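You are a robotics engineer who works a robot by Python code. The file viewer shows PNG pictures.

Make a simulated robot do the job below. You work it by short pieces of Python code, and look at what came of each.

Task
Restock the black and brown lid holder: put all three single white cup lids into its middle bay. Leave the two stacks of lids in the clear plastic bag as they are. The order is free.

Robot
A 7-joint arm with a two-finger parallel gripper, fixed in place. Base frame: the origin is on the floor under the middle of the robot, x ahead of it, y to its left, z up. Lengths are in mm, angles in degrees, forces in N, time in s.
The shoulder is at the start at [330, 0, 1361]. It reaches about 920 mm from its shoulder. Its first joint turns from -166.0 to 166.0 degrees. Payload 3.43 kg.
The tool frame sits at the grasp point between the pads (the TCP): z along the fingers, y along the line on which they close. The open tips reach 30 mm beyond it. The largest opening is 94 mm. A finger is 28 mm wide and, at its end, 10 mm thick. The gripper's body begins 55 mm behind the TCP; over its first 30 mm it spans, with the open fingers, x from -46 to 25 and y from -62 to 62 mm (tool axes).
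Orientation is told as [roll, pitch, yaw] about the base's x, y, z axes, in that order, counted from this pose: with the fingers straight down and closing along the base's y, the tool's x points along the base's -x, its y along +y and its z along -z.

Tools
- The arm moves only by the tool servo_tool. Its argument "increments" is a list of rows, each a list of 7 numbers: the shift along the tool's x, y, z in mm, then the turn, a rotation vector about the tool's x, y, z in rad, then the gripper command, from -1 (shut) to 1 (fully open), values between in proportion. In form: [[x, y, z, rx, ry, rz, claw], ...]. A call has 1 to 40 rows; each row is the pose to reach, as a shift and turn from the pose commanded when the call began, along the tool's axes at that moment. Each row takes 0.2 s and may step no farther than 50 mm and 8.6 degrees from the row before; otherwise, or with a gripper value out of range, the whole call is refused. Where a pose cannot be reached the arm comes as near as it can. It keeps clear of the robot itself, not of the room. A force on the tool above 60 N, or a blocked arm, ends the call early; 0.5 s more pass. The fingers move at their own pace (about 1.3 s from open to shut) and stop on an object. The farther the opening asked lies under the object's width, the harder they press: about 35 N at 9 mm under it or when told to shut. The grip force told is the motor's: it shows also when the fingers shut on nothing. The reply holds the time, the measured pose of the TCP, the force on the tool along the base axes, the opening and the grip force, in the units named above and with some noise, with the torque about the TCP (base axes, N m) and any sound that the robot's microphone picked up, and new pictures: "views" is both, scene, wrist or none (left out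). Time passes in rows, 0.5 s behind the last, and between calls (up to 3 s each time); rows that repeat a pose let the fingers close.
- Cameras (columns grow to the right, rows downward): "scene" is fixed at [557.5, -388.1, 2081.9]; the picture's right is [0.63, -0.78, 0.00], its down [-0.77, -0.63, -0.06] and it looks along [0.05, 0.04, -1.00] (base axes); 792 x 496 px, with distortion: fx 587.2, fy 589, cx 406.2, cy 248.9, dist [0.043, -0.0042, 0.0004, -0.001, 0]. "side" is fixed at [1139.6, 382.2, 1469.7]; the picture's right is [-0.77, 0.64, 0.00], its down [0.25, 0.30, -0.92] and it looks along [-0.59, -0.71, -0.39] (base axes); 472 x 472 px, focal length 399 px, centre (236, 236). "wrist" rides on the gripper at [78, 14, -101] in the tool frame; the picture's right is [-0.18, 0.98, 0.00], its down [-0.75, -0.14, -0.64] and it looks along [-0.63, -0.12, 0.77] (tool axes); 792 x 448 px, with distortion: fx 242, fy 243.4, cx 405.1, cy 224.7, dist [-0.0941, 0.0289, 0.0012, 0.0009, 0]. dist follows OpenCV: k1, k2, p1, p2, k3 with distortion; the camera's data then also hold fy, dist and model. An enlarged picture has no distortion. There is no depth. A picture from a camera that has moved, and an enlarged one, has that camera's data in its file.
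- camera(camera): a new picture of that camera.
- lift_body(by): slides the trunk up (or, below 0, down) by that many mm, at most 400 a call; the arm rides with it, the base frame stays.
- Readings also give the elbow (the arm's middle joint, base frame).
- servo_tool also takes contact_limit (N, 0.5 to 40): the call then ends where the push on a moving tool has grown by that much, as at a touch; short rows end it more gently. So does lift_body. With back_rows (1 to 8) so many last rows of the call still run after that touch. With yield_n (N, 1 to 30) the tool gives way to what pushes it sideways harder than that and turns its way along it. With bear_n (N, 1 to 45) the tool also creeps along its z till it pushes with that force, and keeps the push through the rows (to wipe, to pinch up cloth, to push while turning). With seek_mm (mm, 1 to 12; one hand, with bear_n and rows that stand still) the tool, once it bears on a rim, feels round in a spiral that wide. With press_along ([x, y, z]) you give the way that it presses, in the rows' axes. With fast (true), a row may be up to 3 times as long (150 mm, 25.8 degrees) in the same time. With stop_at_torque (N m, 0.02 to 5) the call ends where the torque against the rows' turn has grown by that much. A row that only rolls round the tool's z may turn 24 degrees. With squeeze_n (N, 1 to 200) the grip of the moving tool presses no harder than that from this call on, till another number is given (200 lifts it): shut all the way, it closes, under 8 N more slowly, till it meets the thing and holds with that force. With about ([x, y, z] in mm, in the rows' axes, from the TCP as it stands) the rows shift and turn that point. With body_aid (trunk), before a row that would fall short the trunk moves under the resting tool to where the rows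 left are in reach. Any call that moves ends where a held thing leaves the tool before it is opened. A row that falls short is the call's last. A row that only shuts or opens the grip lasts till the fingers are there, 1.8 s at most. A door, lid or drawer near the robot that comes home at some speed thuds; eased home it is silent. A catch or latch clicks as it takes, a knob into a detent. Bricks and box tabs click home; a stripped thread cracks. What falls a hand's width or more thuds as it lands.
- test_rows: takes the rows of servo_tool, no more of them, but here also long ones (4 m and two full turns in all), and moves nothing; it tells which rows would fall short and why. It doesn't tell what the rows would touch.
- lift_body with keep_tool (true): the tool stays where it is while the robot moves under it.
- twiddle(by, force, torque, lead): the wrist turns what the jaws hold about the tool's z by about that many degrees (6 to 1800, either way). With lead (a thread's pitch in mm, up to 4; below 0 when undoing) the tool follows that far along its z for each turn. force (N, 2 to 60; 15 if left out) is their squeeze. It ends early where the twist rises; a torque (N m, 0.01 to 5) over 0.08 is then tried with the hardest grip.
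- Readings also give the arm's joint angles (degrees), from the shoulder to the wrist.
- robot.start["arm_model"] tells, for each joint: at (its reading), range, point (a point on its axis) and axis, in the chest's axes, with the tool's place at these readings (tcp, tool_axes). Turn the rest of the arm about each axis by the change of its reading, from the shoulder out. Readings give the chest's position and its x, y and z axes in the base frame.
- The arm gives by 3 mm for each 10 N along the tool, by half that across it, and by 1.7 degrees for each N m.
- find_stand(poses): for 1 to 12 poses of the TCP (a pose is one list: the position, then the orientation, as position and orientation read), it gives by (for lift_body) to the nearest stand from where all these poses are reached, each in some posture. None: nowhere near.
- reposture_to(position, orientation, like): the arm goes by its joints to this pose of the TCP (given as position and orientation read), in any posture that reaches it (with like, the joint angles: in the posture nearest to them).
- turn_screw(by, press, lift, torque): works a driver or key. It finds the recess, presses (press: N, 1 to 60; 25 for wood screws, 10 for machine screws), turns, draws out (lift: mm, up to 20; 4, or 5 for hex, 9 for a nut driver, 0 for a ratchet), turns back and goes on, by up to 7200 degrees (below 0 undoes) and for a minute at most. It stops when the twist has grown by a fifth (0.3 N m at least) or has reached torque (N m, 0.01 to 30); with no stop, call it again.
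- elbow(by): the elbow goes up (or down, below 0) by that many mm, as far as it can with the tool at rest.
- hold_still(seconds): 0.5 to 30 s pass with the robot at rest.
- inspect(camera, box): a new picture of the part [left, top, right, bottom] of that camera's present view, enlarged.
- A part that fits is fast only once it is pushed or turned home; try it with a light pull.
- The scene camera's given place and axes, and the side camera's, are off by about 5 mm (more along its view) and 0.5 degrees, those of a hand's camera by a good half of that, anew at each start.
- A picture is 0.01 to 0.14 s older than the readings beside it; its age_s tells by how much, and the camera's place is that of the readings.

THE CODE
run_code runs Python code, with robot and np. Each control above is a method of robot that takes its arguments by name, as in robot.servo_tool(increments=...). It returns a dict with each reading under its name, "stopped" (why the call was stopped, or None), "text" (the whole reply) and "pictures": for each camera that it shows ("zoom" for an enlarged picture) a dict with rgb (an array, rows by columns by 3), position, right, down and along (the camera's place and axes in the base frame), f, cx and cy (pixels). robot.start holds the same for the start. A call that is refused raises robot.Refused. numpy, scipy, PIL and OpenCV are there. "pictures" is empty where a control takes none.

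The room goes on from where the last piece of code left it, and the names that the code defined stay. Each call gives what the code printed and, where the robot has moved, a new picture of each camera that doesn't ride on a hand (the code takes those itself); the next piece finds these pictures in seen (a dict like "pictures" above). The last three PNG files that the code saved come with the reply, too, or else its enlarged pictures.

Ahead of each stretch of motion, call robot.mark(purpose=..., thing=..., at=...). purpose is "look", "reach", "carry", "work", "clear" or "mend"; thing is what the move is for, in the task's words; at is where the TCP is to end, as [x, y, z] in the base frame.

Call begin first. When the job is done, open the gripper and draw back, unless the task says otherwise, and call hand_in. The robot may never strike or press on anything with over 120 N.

Request:
begin()

```text
The code runs in /workdir/runs/start0.
clock: 0.0
position: [534.3, -110.5, 1394.1]
orientation: [-0.1, 0.0, -0.1]
wrist_force: [0.2, 0.5, 0.7]
wrist_torque: [0.04, -0.03, 0.01]
width: 93.8
gripper_force: 0.1
joint angles: [-34.0, 103.1, 52.2, 127.4, -125.2, -109.7, -104.2]
elbow: [642.5, 176.0, 1465.2]
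trunk travel left (down, up): [-556.0, 54.0]
chest position: [329.9, -0.7, 1360.1]
chest axes: [[1.0, 0.0002, -0.0002], [-0.0002, 1.0, 0.0], [0.0002, 0.0, 1.0]]
at 0 s; pictures: scene, side
```

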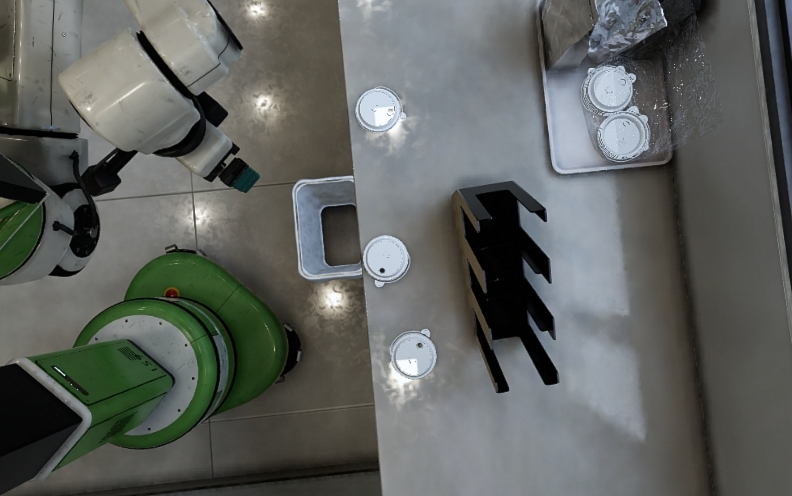

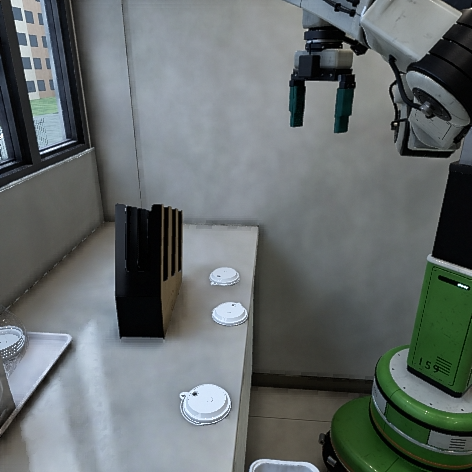

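```python
print(robot.start.keys())
for k,v in robot.start['pictures'].items():
    print(k,{a:b for a,b in v.items() if a!='rgb'})
print(robot.start['arm_model'])
from PIL import Image
r=robot.inspect(camera='scene',box=[420,160,600,410]); z1=r['pictures']['zoom']; print({a:b for a,b in z1.items() if a!='rgb'}, z1['rgb'].shape)
r=robot.inspect(camera='side',box=[90,190,260,360]); z2=r['pictures']['zoom']; print({a:b for a,b in z2.items() if a!='rgb'}, z2['rgb'].shape)
r=robot.camera(camera='wrist'); w0=r['pictures']['wrist']; print({a:b for a,b in w0.items() if a!='rgb'})
Image.fromarray(z1['rgb']).save('z1.png');Image.fromarray(z2['rgb']).save('z2.png');Image.fromarray(w0['rgb']).save('w0.png')
```

```text
dict_keys(['stopped', 'text', 'clock', 'position', 'orientation', 'wrist_force', 'wrist_torque', 'width', 'gripper_force', 'joint angles', 'elbow', 'trunk travel left (down, up)', 'chest position', 'chest axes', 'pictures', 'arm_model'])
scene {'position': array([ 557.5, -388.1, 2081.9]), 'right': array([ 0.6311, -0.7757,  0.    ]), 'down': array([-0.7743, -0.63  , -0.0602]), 'along': array([ 0.0467,  0.038 , -0.9982]), 'f': 587.2, 'cx': 406.2, 'cy': 248.9, 'fy': 589.0, 'dist': array([ 0.043 , -0.0042,  0.0004, -0.001 ,  0.    ]), 'model': 'radial', 'age_s': 0.046}
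wrist {'position': array([ 458.5,  -95.8, 1493.6]), 'right': array([ 1.850e-01,  9.827e-01, -7.000e-04]), 'down': array([ 0.7541, -0.1415,  0.6414]), 'along': array([ 0.6302, -0.1192, -0.7673]), 'f': 242.0, 'cx': 405.1, 'cy': 224.7, 'fy': 243.4, 'dist': array([-0.0941,  0.0289,  0.0012,  0.0009,  0.    ]), 'model': 'radial', 'age_s': 0.037}
side {'position': array([1139.6,  382.2, 1469.7]), 'right': array([-0.7712,  0.6365,  0.    ]), 'down': array([ 0.2489,  0.3015, -0.9204]), 'along': array([-0.5859, -0.7099, -0.391 ]), 'f': 398.8, 'cx': 236.0, 'cy': 236.0, 'age_s': 0.052}
{'at': [-34.03, 103.13, 52.17, 127.38, -125.23, -109.67, -104.16], 'range': [[-164.0, 164.0], [-66.0, 124.0], [-147.0, 147.0], [2.0, 147.0], [-164.0, 164.0], [-115.0, 115.0], [-172.0, 172.0]], 'point': [[-0.3, -0.1, 100.3], [-0.2, -0.1, 0.3], [89.6, 60.6, 25.6], [311.4, 174.7, 107.0], [318.6, 78.1, 162.9], [204.4, -110.3, 238.2], [204.4, -110.3, 168.2]], 'axis': [[0.0002, 0.0, -1.0], [0.5597, -0.8287, 0.0001], [0.807, 0.545, 0.2273], [0.4921, -0.4078, -0.7691], [-0.2305, -0.913, 0.3366], [-0.9696, 0.2448, -0.0002], [0.0002, 0.0, -1.0]], 'slides': [False, False, False, False, False, False, False], 'tcp': [204.4, -110.3, 33.2], 'tool_axes': [[-1.0, 0.0002, -0.0002], [0.0002, 1.0, 0.0], [0.0002, 0.0, -1.0]]}
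{'position': array([ 557.5, -388.1, 2081.9]), 'right': array([ 0.6311, -0.7757,  0.    ]), 'down': array([-0.7743, -0.63  , -0.0602]), 'along': array([ 0.0467,  0.038 , -0.9982]), 'f': 1176.4, 'cx': 188.6, 'cy': 177.4, 'age_s': 0.046} (498, 792, 3)
{'position': array([1139.6,  382.2, 1469.7]), 'right': array([-0.7712,  0.6365,  0.    ]), 'down': array([ 0.2489,  0.3015, -0.9204]), 'along': array([-0.5859, -0.7099, -0.391 ]), 'f': 1107.2, 'cx': 405.4, 'cy': 127.7, 'age_s': 0.052} (472, 472, 3)
{'position': array([ 458.5,  -95.8, 1493.6]), 'right': array([ 1.850e-01,  9.827e-01, -7.000e-04]), 'down': array([ 0.7541, -0.1415,  0.6414]), 'along': array([ 0.6302, -0.1192, -0.7673]), 'f': 242.0, 'cx': 405.1, 'cy': 224.7, 'fy': 243.4, 'dist': array([-0.0941,  0.0289,  0.0012,  0.0009,  0.    ]), 'model': 'radial', 'age_s': 0.037}
at 0 s; pictures: z1.png, z2.png, w0.png
```

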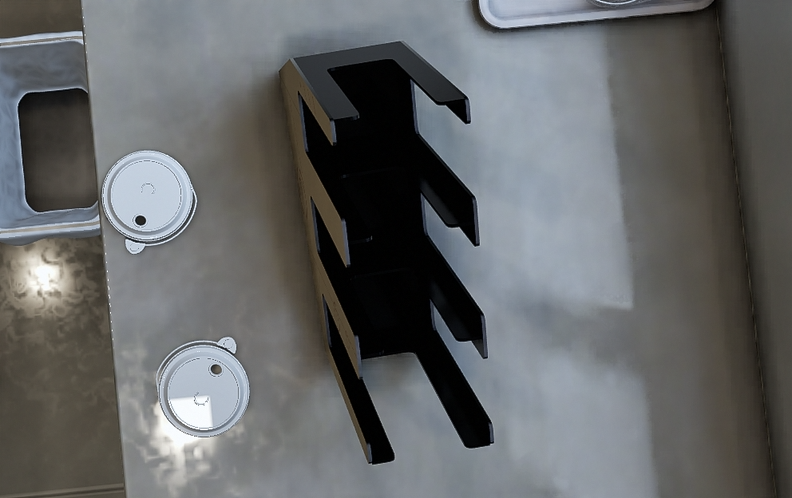

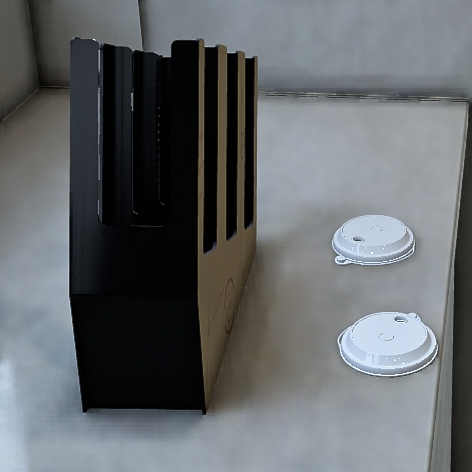

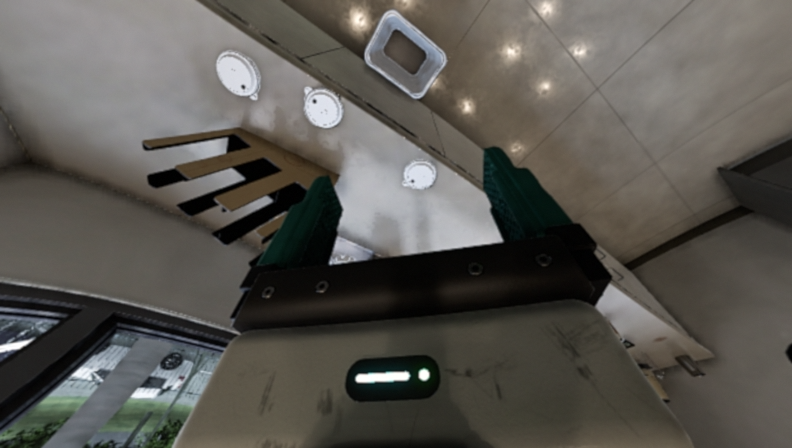

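```python
def gam(rgb,g=0.45):
    return (255*(rgb/255.)**g).astype(np.uint8)
def zoom(cam,box):
    z=robot.inspect(camera=cam,box=box)['pictures']['zoom']; return z
def meta(z): return {a:b for a,b in z.items() if a!='rgb'}, z['rgb'].shape
za=zoom('scene',[440,170,580,290]); zb=zoom('scene',[445,280,585,400]); zc=zoom('wrist',[130,110,350,270])
for z in (za,zb,zc): print(meta(z))
Image.fromarray(gam(za['rgb'])).resize((1584,996),Image.LANCZOS).save('za.png');Image.fromarray(gam(zb['rgb'])).resize((1584,996),Image.LANCZOS).save('zb.png');Image.fromarray(gam(zc['rgb'],0.6)).resize((1584,896),Image.LANCZOS).save('zc.png')
```

```text
({'position': array([ 557.5, -388.1, 2081.9]), 'right': array([ 0.6311, -0.7757,  0.    ]), 'down': array([-0.7743, -0.63  , -0.0602]), 'along': array([ 0.0467,  0.038 , -0.9982]), 'f': 2447.5, 'cx': -35.6, 'cy': 327.4, 'age_s': 0.046}, (498, 792, 3))
({'position': array([ 557.5, -388.1, 2081.9]), 'right': array([ 0.6311, -0.7757,  0.    ]), 'down': array([-0.7743, -0.63  , -0.0602]), 'along': array([ 0.0467,  0.038 , -0.9982]), 'f': 2452.4, 'cx': -57.1, 'cy': -129.0, 'age_s': 0.046}, (498, 792, 3))
({'position': array([ 458.5,  -95.8, 1493.6]), 'right': array([ 1.850e-01,  9.827e-01, -7.000e-04]), 'down': array([ 0.7541, -0.1415,  0.6414]), 'along': array([ 0.6302, -0.1192, -0.7673]), 'f': 626.1, 'cx': 854.7, 'cy': 321.8, 'age_s': 0.037}, (447, 792, 3))
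at 0 s; pictures: za.png, zb.png, zc.png
```

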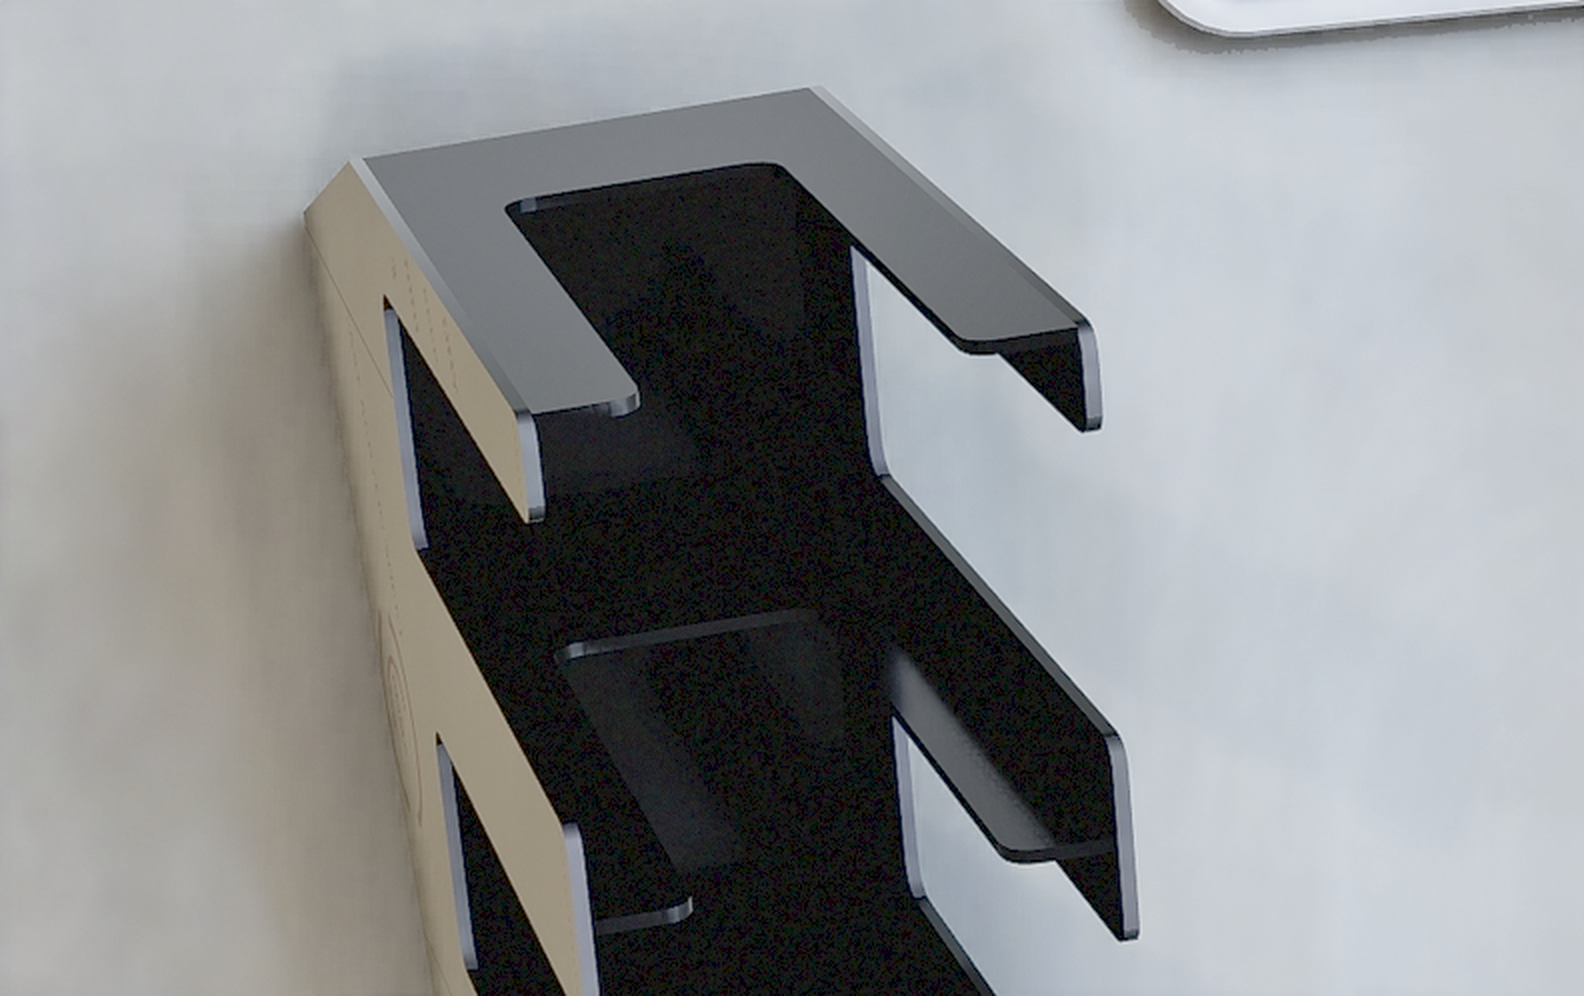

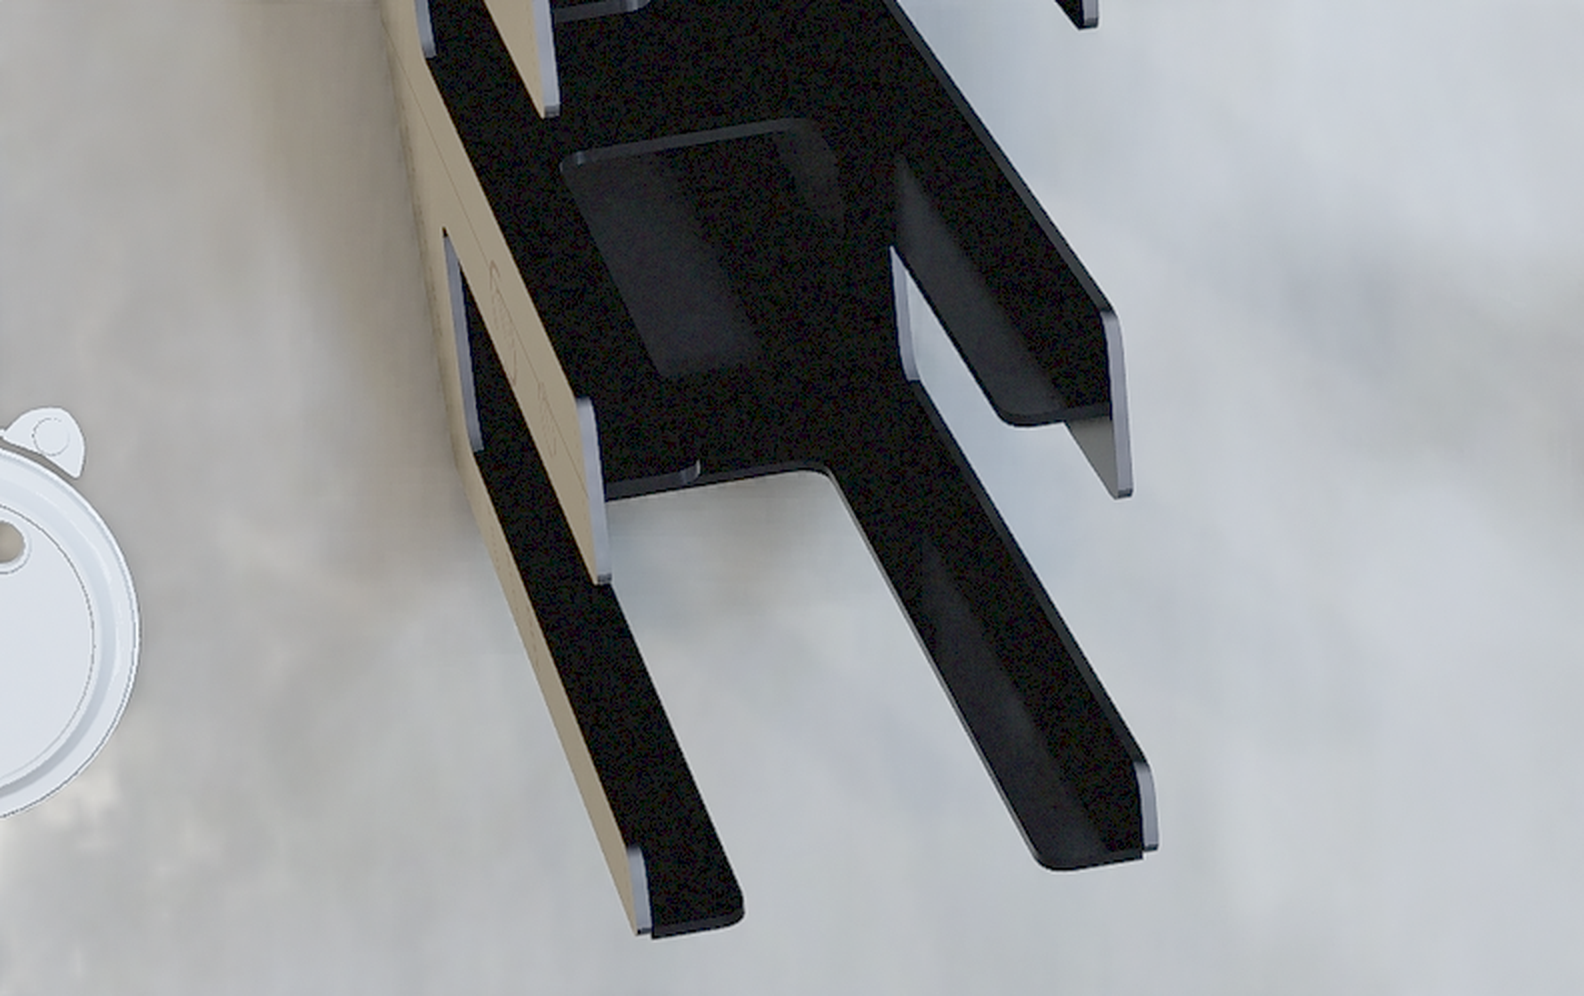

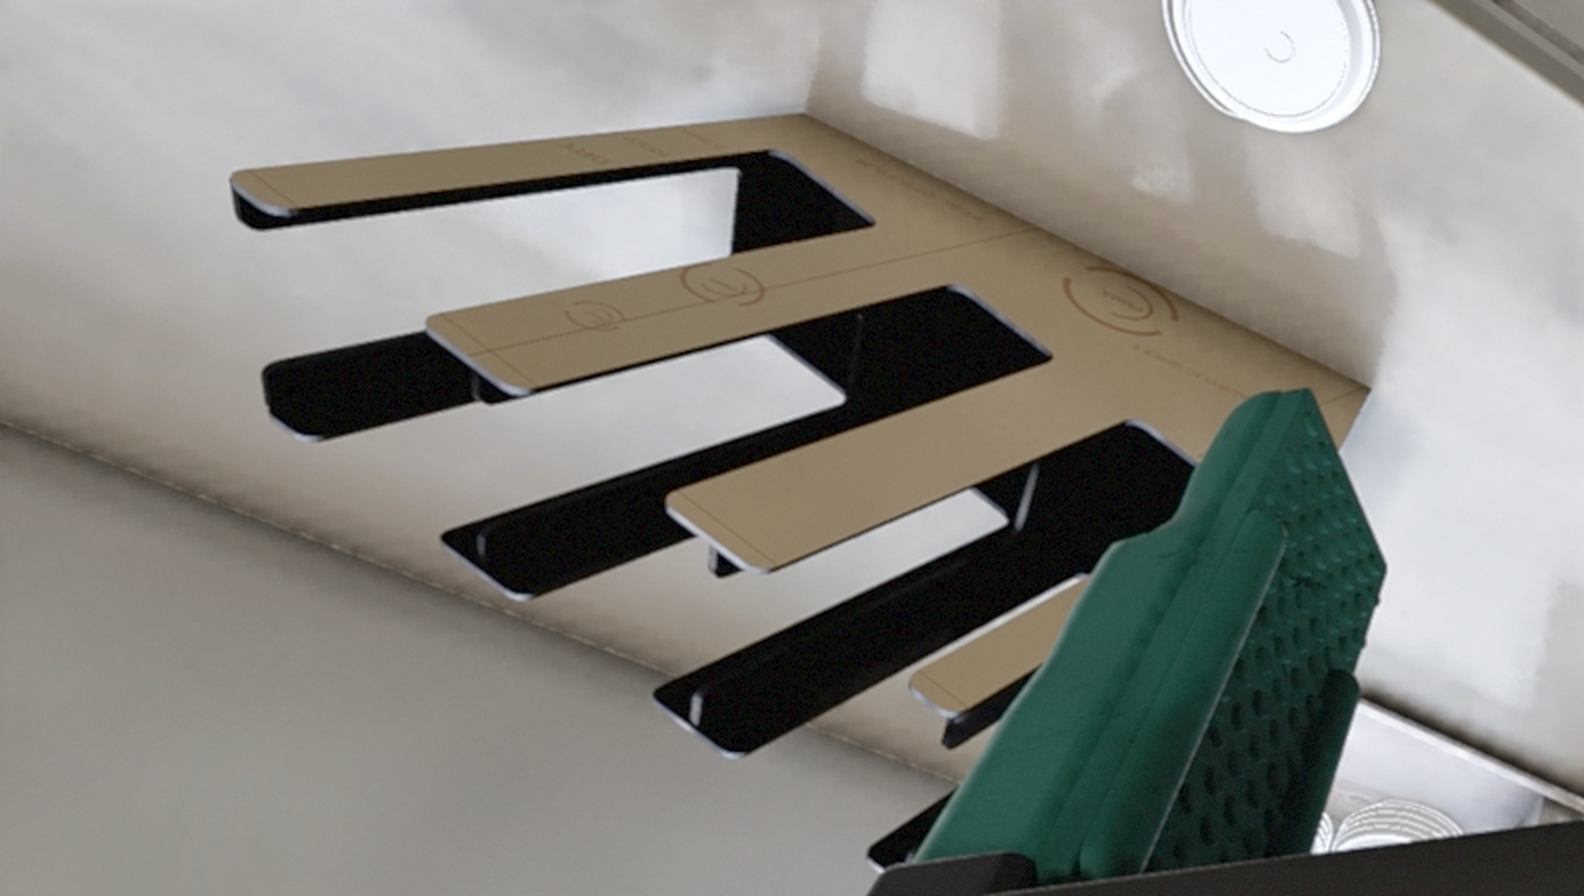

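```python
zd=zoom('side',[105,195,195,285]); ze=zoom('side',[105,260,195,350]); zf=zoom('side',[170,360,250,440])
for z in (zd,ze,zf): print(meta(z))
Image.fromarray(gam(zd['rgb'])).resize((1416,1416),Image.LANCZOS).save('zd.png');Image.fromarray(gam(ze['rgb'])).resize((1416,1416),Image.LANCZOS).save('ze.png');Image.fromarray(gam(zf['rgb'],1.6)).resize((1416,1416),Image.LANCZOS).save('zf.png')
```

```text
({'position': array([1139.6,  382.2, 1469.7]), 'right': array([-0.7712,  0.6365,  0.    ]), 'down': array([ 0.2489,  0.3015, -0.9204]), 'along': array([-0.5859, -0.7099, -0.391 ]), 'f': 2091.3, 'cx': 687.0, 'cy': 215.0, 'age_s': 0.052}, (472, 472, 3))
({'position': array([1139.6,  382.2, 1469.7]), 'right': array([-0.7712,  0.6365,  0.    ]), 'down': array([ 0.2489,  0.3015, -0.9204]), 'along': array([-0.5859, -0.7099, -0.391 ]), 'f': 2091.3, 'cx': 687.0, 'cy': -125.9, 'age_s': 0.052}, (472, 472, 3))
({'position': array([1139.6,  382.2, 1469.7]), 'right': array([-0.7712,  0.6365,  0.    ]), 'down': array([ 0.2489,  0.3015, -0.9204]), 'along': array([-0.5859, -0.7099, -0.391 ]), 'f': 2352.7, 'cx': 389.4, 'cy': -731.6, 'age_s': 0.052}, (472, 472, 3))
at 0 s; pictures: zd.png, ze.png, zf.png
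```

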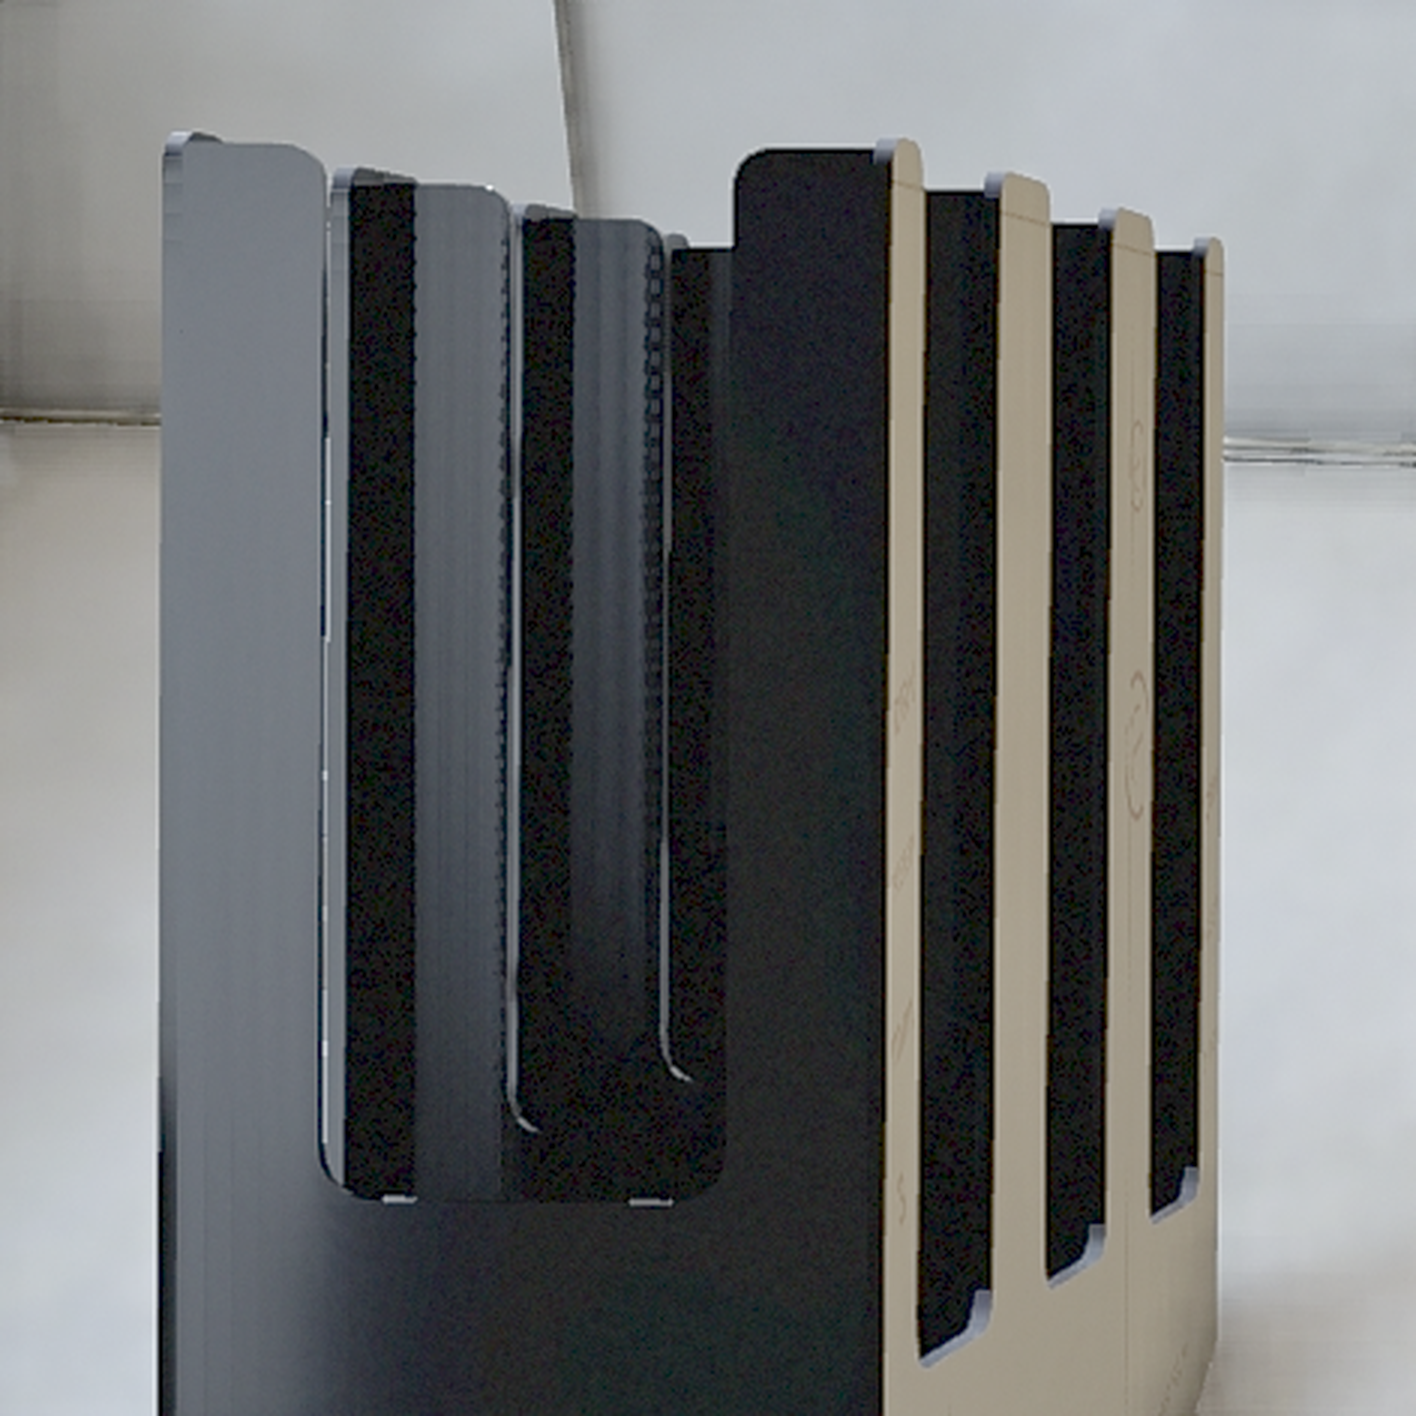

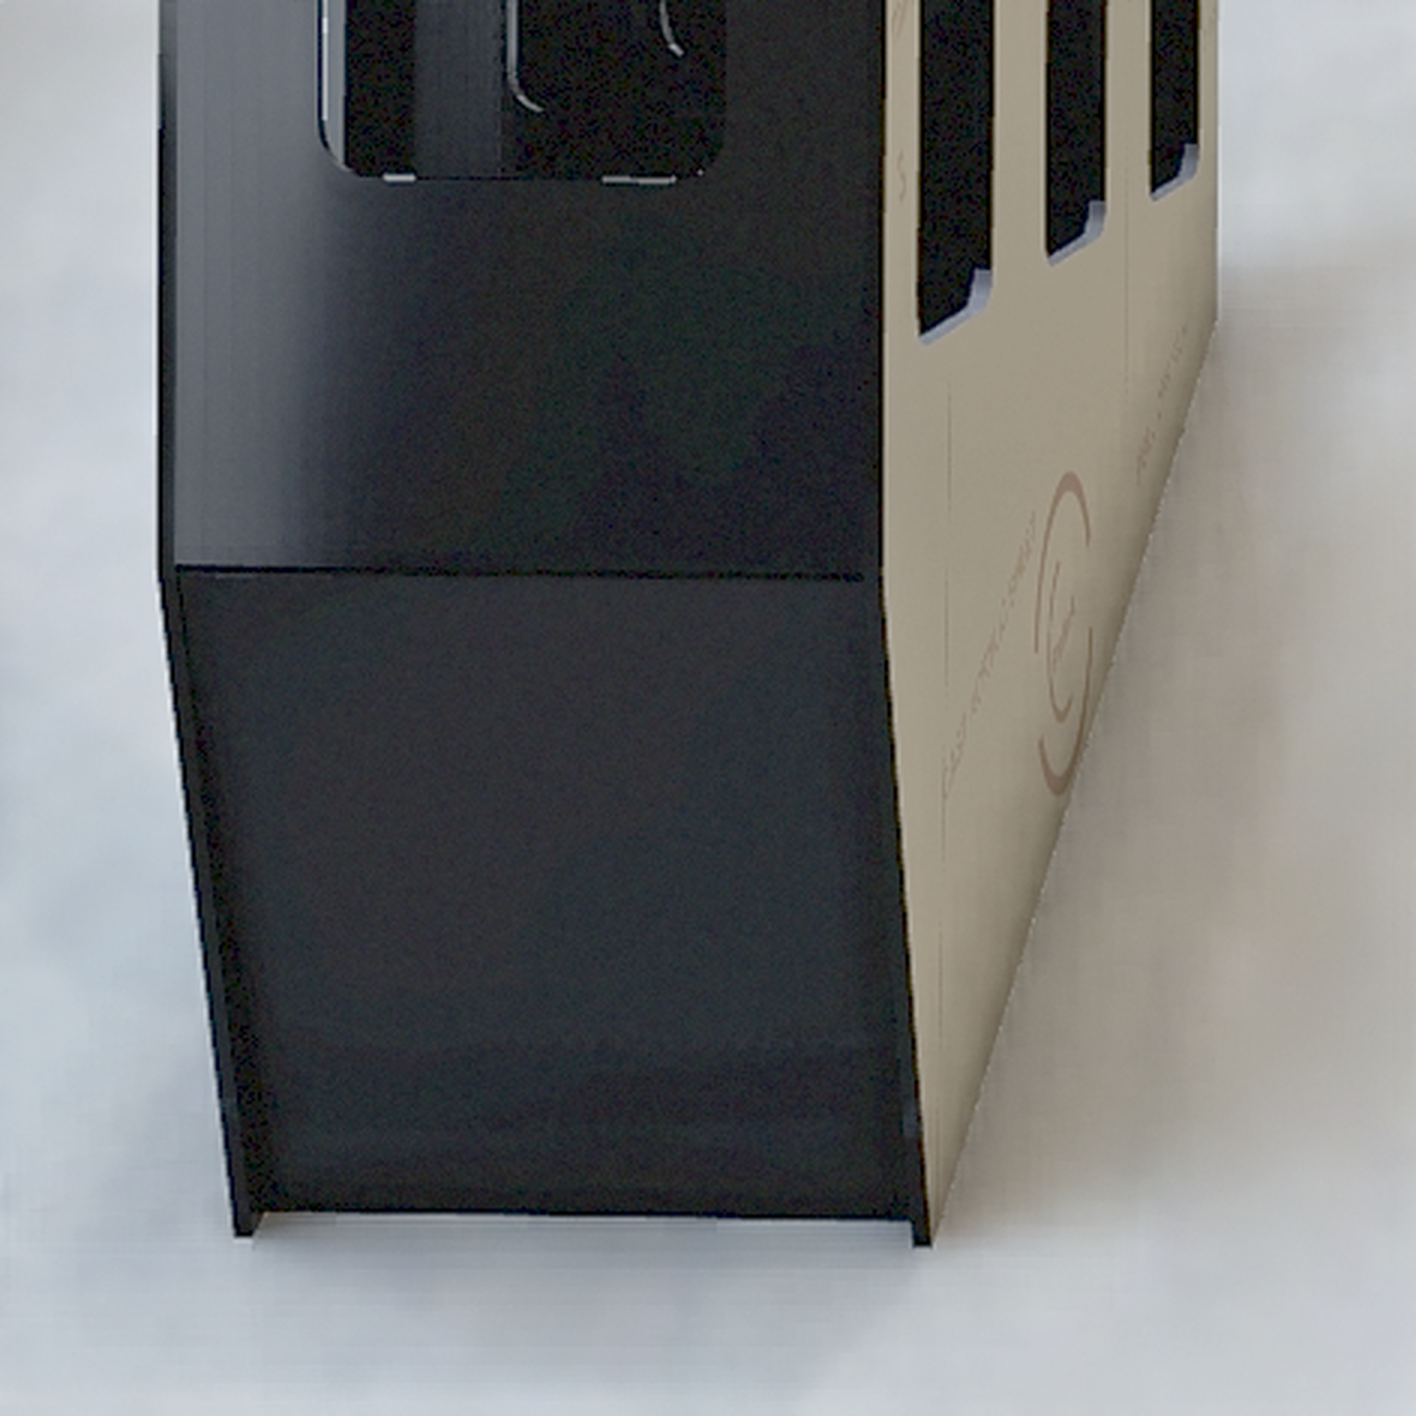

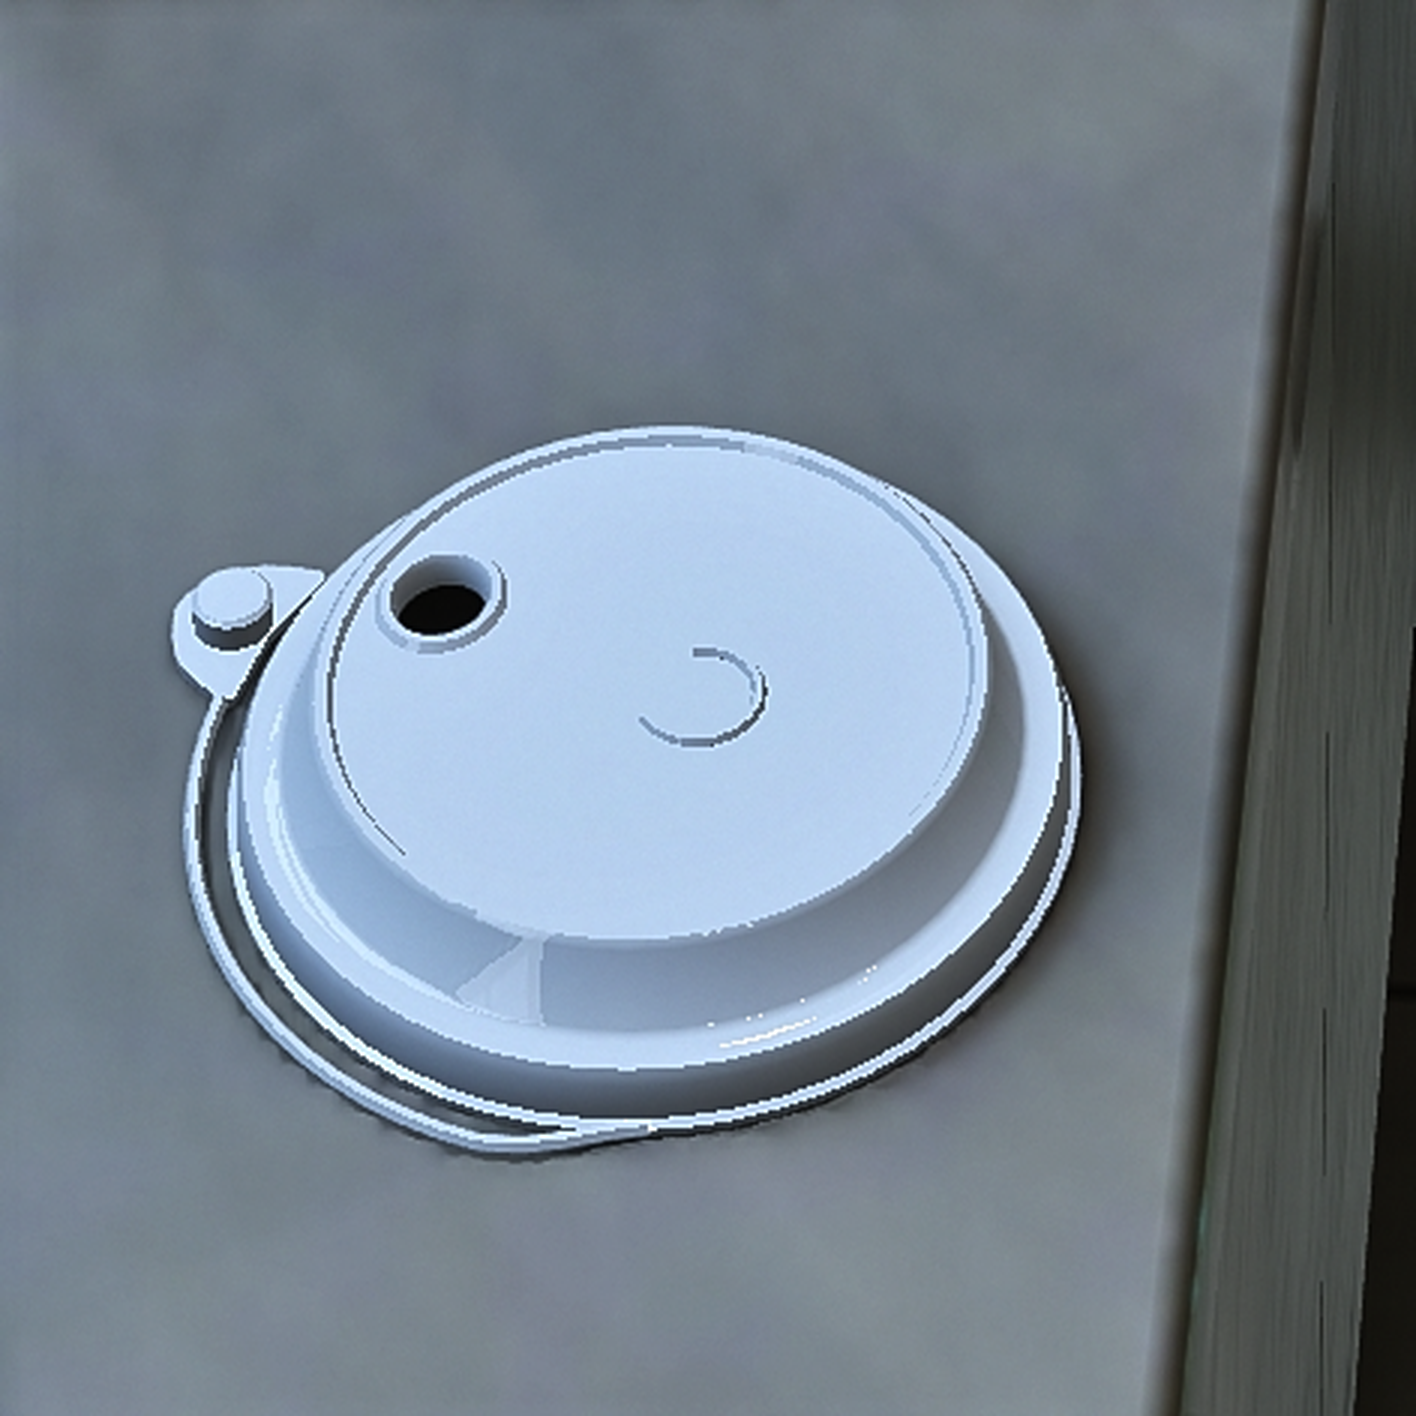

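```python
zl=[zoom('scene',[314,68,446,151]),zoom('scene',[320,218,452,301]),zoom('scene',[347,312,479,395])]
for i,z in enumerate(zl):
    print(meta(z)); Image.fromarray(gam(z['rgb'],1.6)).resize((1584,996),Image.LANCZOS).save(f'zl{i}.png')
```

```text
({'position': array([ 557.5, -388.1, 2081.9]), 'right': array([ 0.6311, -0.7757,  0.    ]), 'down': array([-0.7743, -0.63  , -0.0602]), 'along': array([ 0.0467,  0.038 , -0.9982]), 'f': 3528.5, 'cx': 552.6, 'cy': 1081.6, 'age_s': 0.046}, (498, 792, 3))
({'position': array([ 557.5, -388.1, 2081.9]), 'right': array([ 0.6311, -0.7757,  0.    ]), 'down': array([-0.7743, -0.63  , -0.0602]), 'along': array([ 0.0467,  0.038 , -0.9982]), 'f': 3526.3, 'cx': 516.9, 'cy': 185.4, 'age_s': 0.046}, (498, 792, 3))
({'position': array([ 557.5, -388.1, 2081.9]), 'right': array([ 0.6311, -0.7757,  0.    ]), 'down': array([-0.7743, -0.63  , -0.0602]), 'along': array([ 0.0467,  0.038 , -0.9982]), 'f': 3526.3, 'cx': 354.9, 'cy': -375.7, 'age_s': 0.046}, (498, 792, 3))
at 0 s; pictures: zl0.png, zl1.png, zl2.png
```

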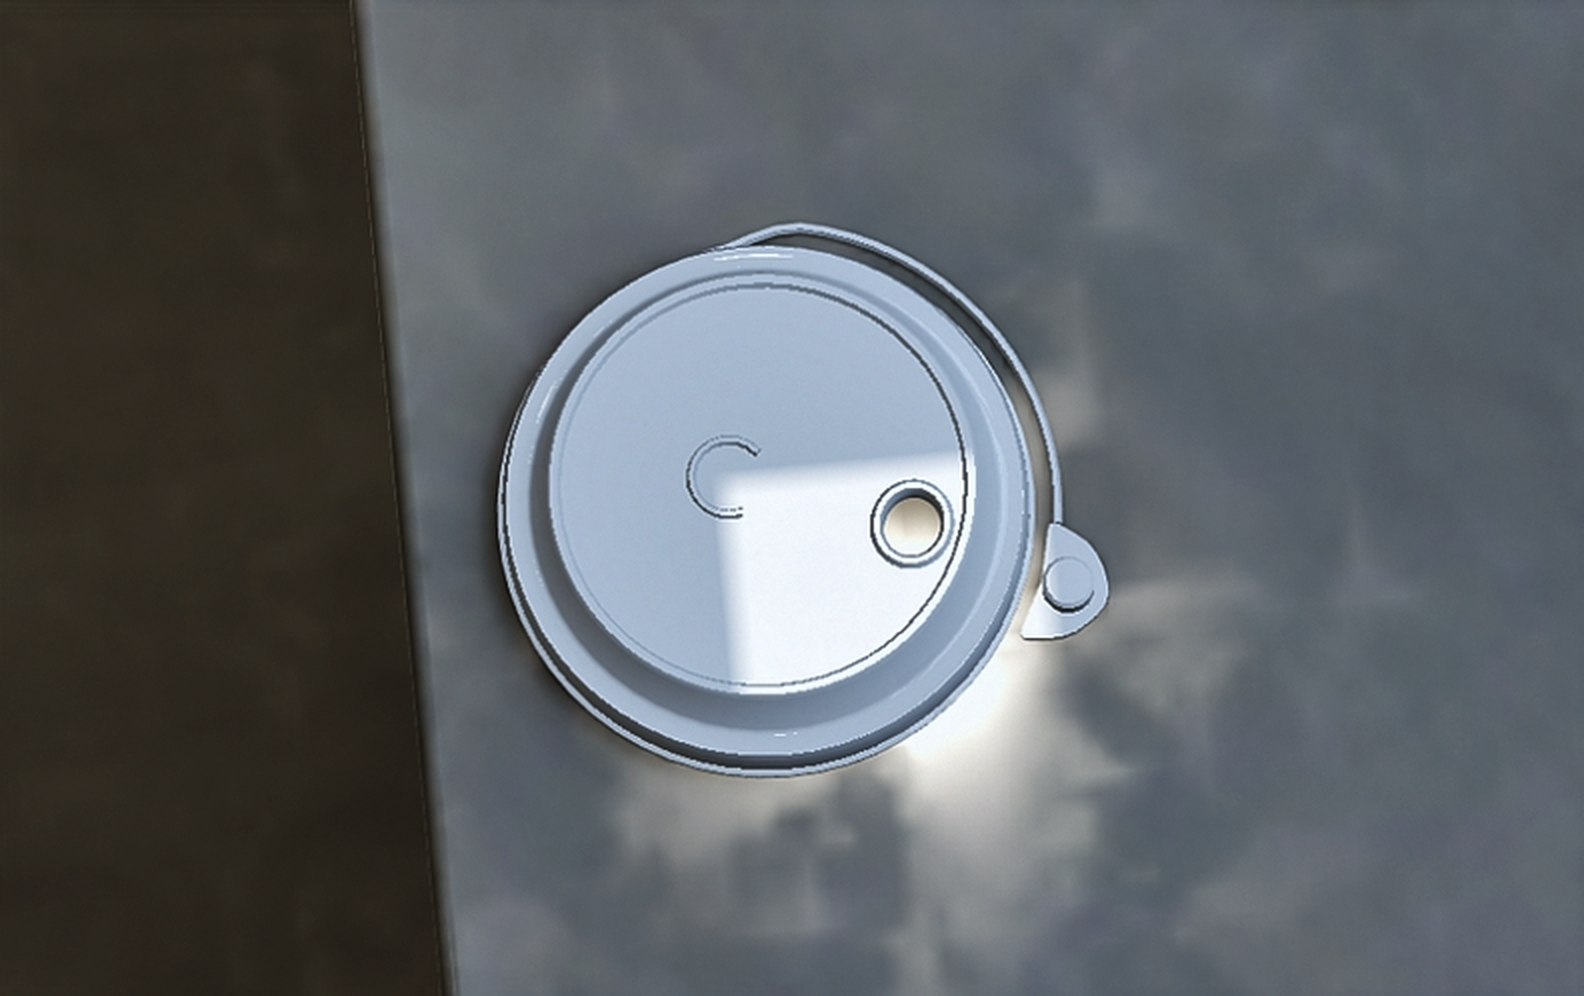

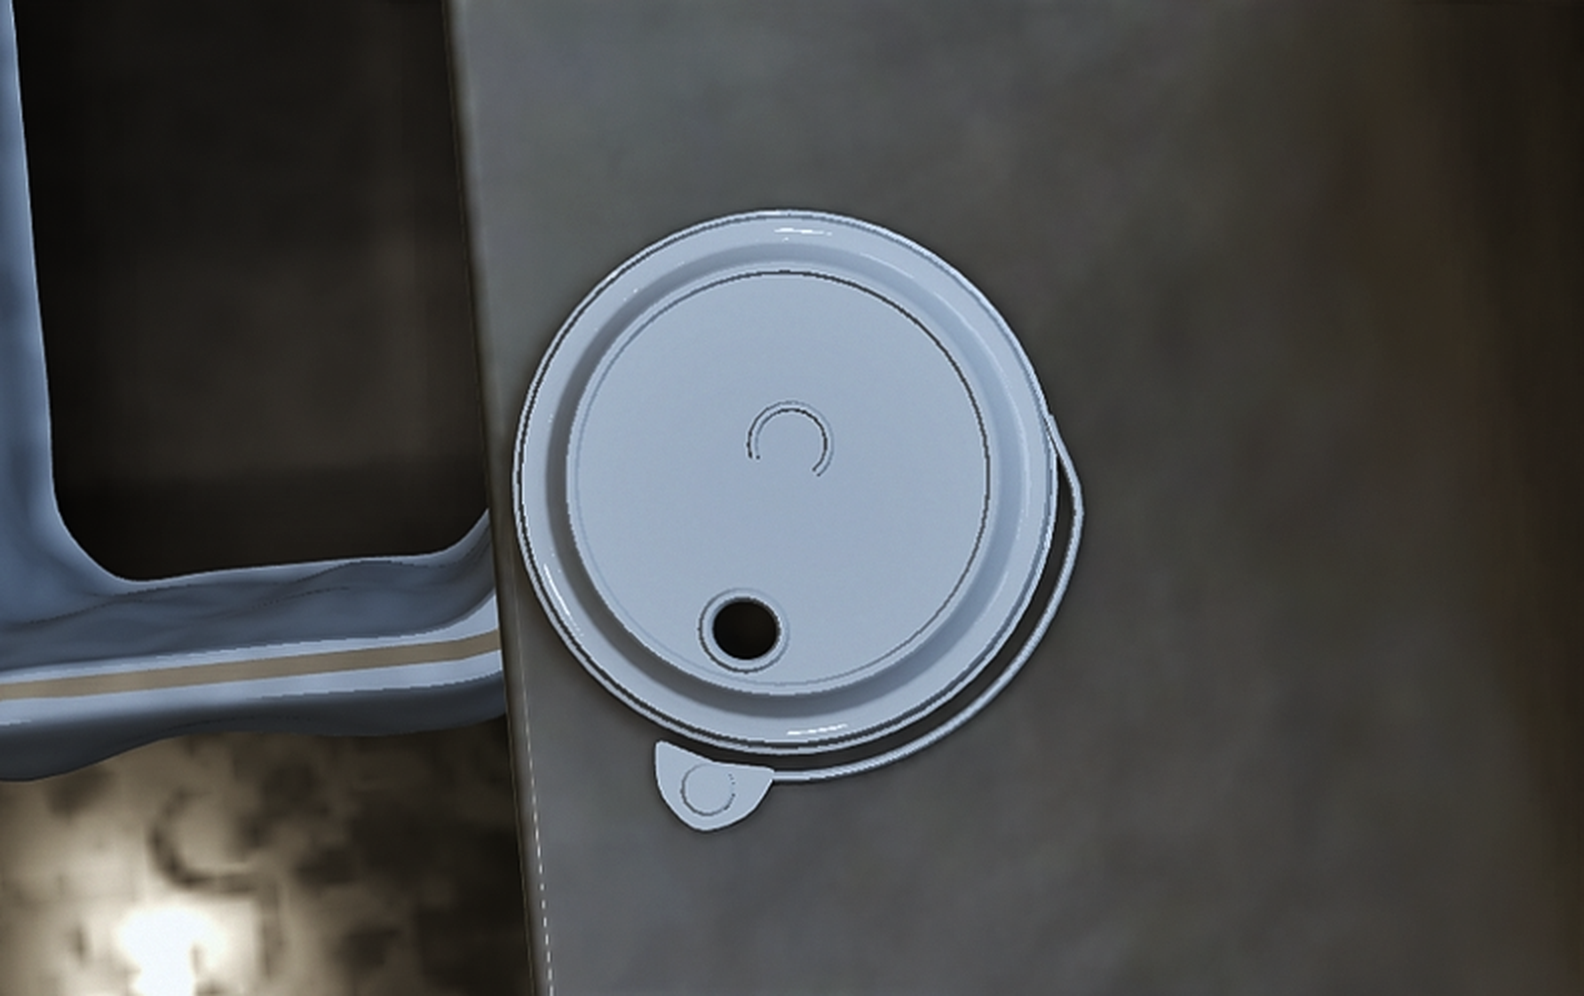

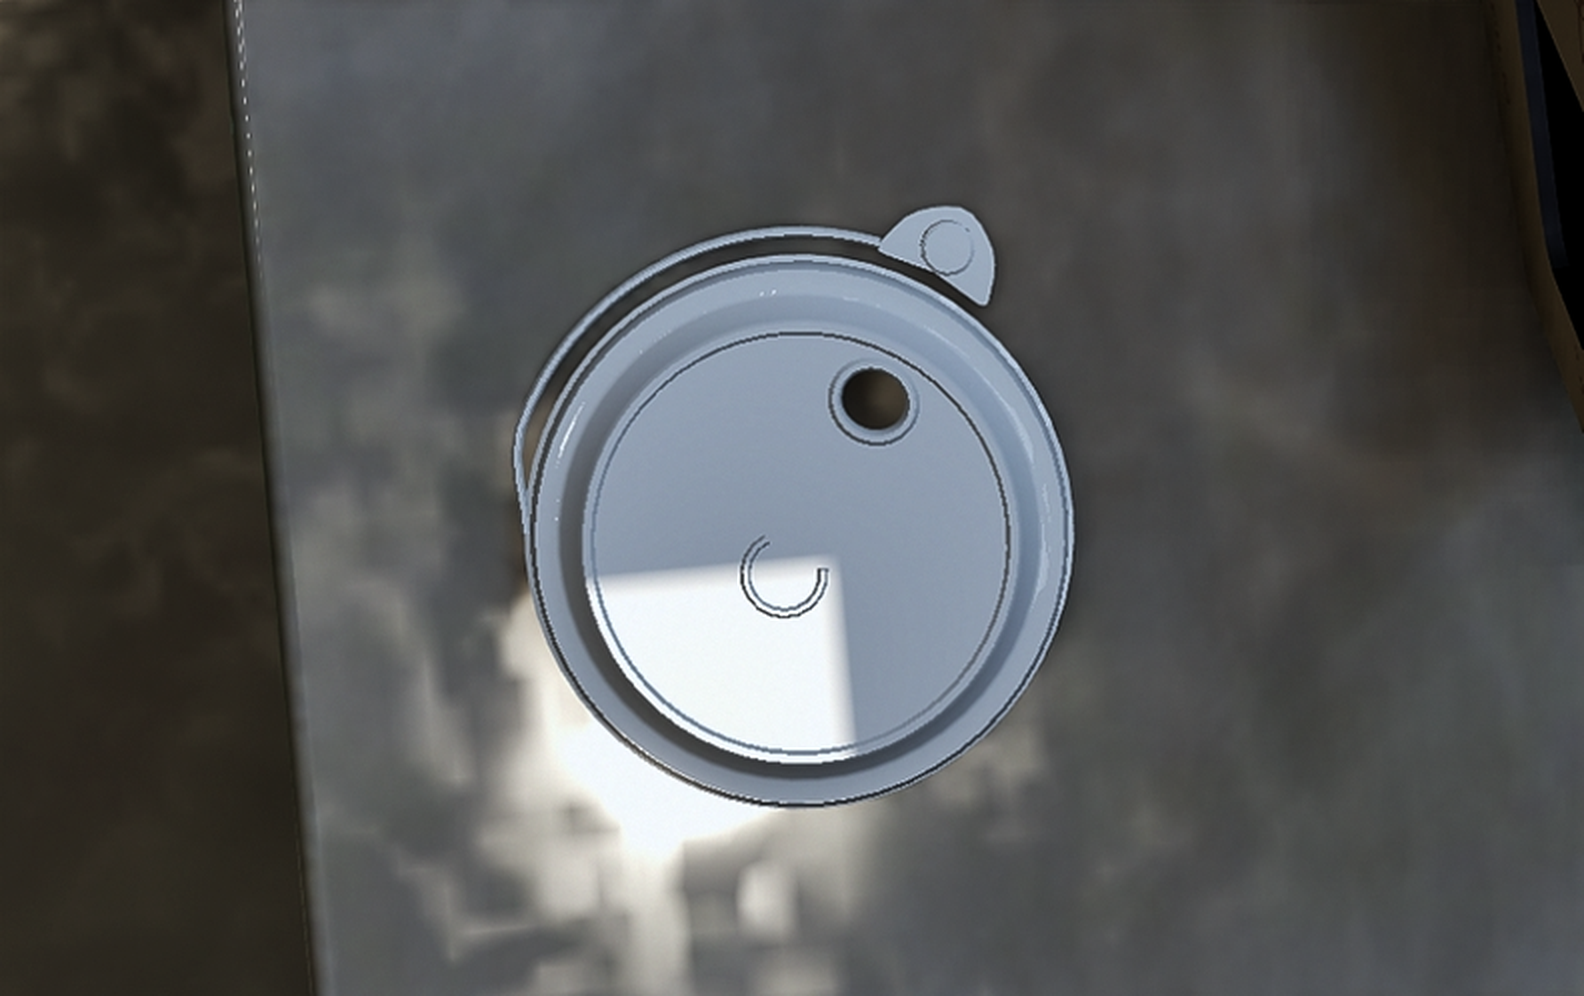

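```python
zs=zoom('side',[188,256,268,336]); zw1=zoom('wrist',[205,40,365,135]); zw2=zoom('wrist',[354,137,486,212])
for z in (zs,zw1,zw2): print(meta(z))
Image.fromarray(gam(zs['rgb'],1.6)).resize((1416,1416),Image.LANCZOS).save('zs.png')
for n,z in (('zw1',zw1),('zw2',zw2)):
    Image.fromarray(gam(z['rgb'],1.6)).resize((z['rgb'].shape[1]*2,z['rgb'].shape[0]*2),Image.LANCZOS).save(n+'.png')
```

```text
({'position': array([1139.6,  382.2, 1469.7]), 'right': array([-0.7712,  0.6365,  0.    ]), 'down': array([ 0.2489,  0.3015, -0.9204]), 'along': array([-0.5859, -0.7099, -0.391 ]), 'f': 2352.7, 'cx': 283.2, 'cy': -118.0, 'age_s': 0.052}, (472, 472, 3))
({'position': array([ 458.5,  -95.8, 1493.6]), 'right': array([ 1.850e-01,  9.827e-01, -7.000e-04]), 'down': array([ 0.7541, -0.1415,  0.6414]), 'along': array([ 0.6302, -0.1192, -0.7673]), 'f': 990.0, 'cx': 924.8, 'cy': 818.2, 'age_s': 0.037}, (447, 792, 3))
({'position': array([ 458.5,  -95.8, 1493.6]), 'right': array([ 1.850e-01,  9.827e-01, -7.000e-04]), 'down': array([ 0.7541, -0.1415,  0.6414]), 'along': array([ 0.6302, -0.1192, -0.7673]), 'f': 1411.1, 'cx': 306.6, 'cy': 520.6, 'age_s': 0.037}, (447, 792, 3))
at 0 s; pictures: zs.png, zw1.png, zw2.png
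```

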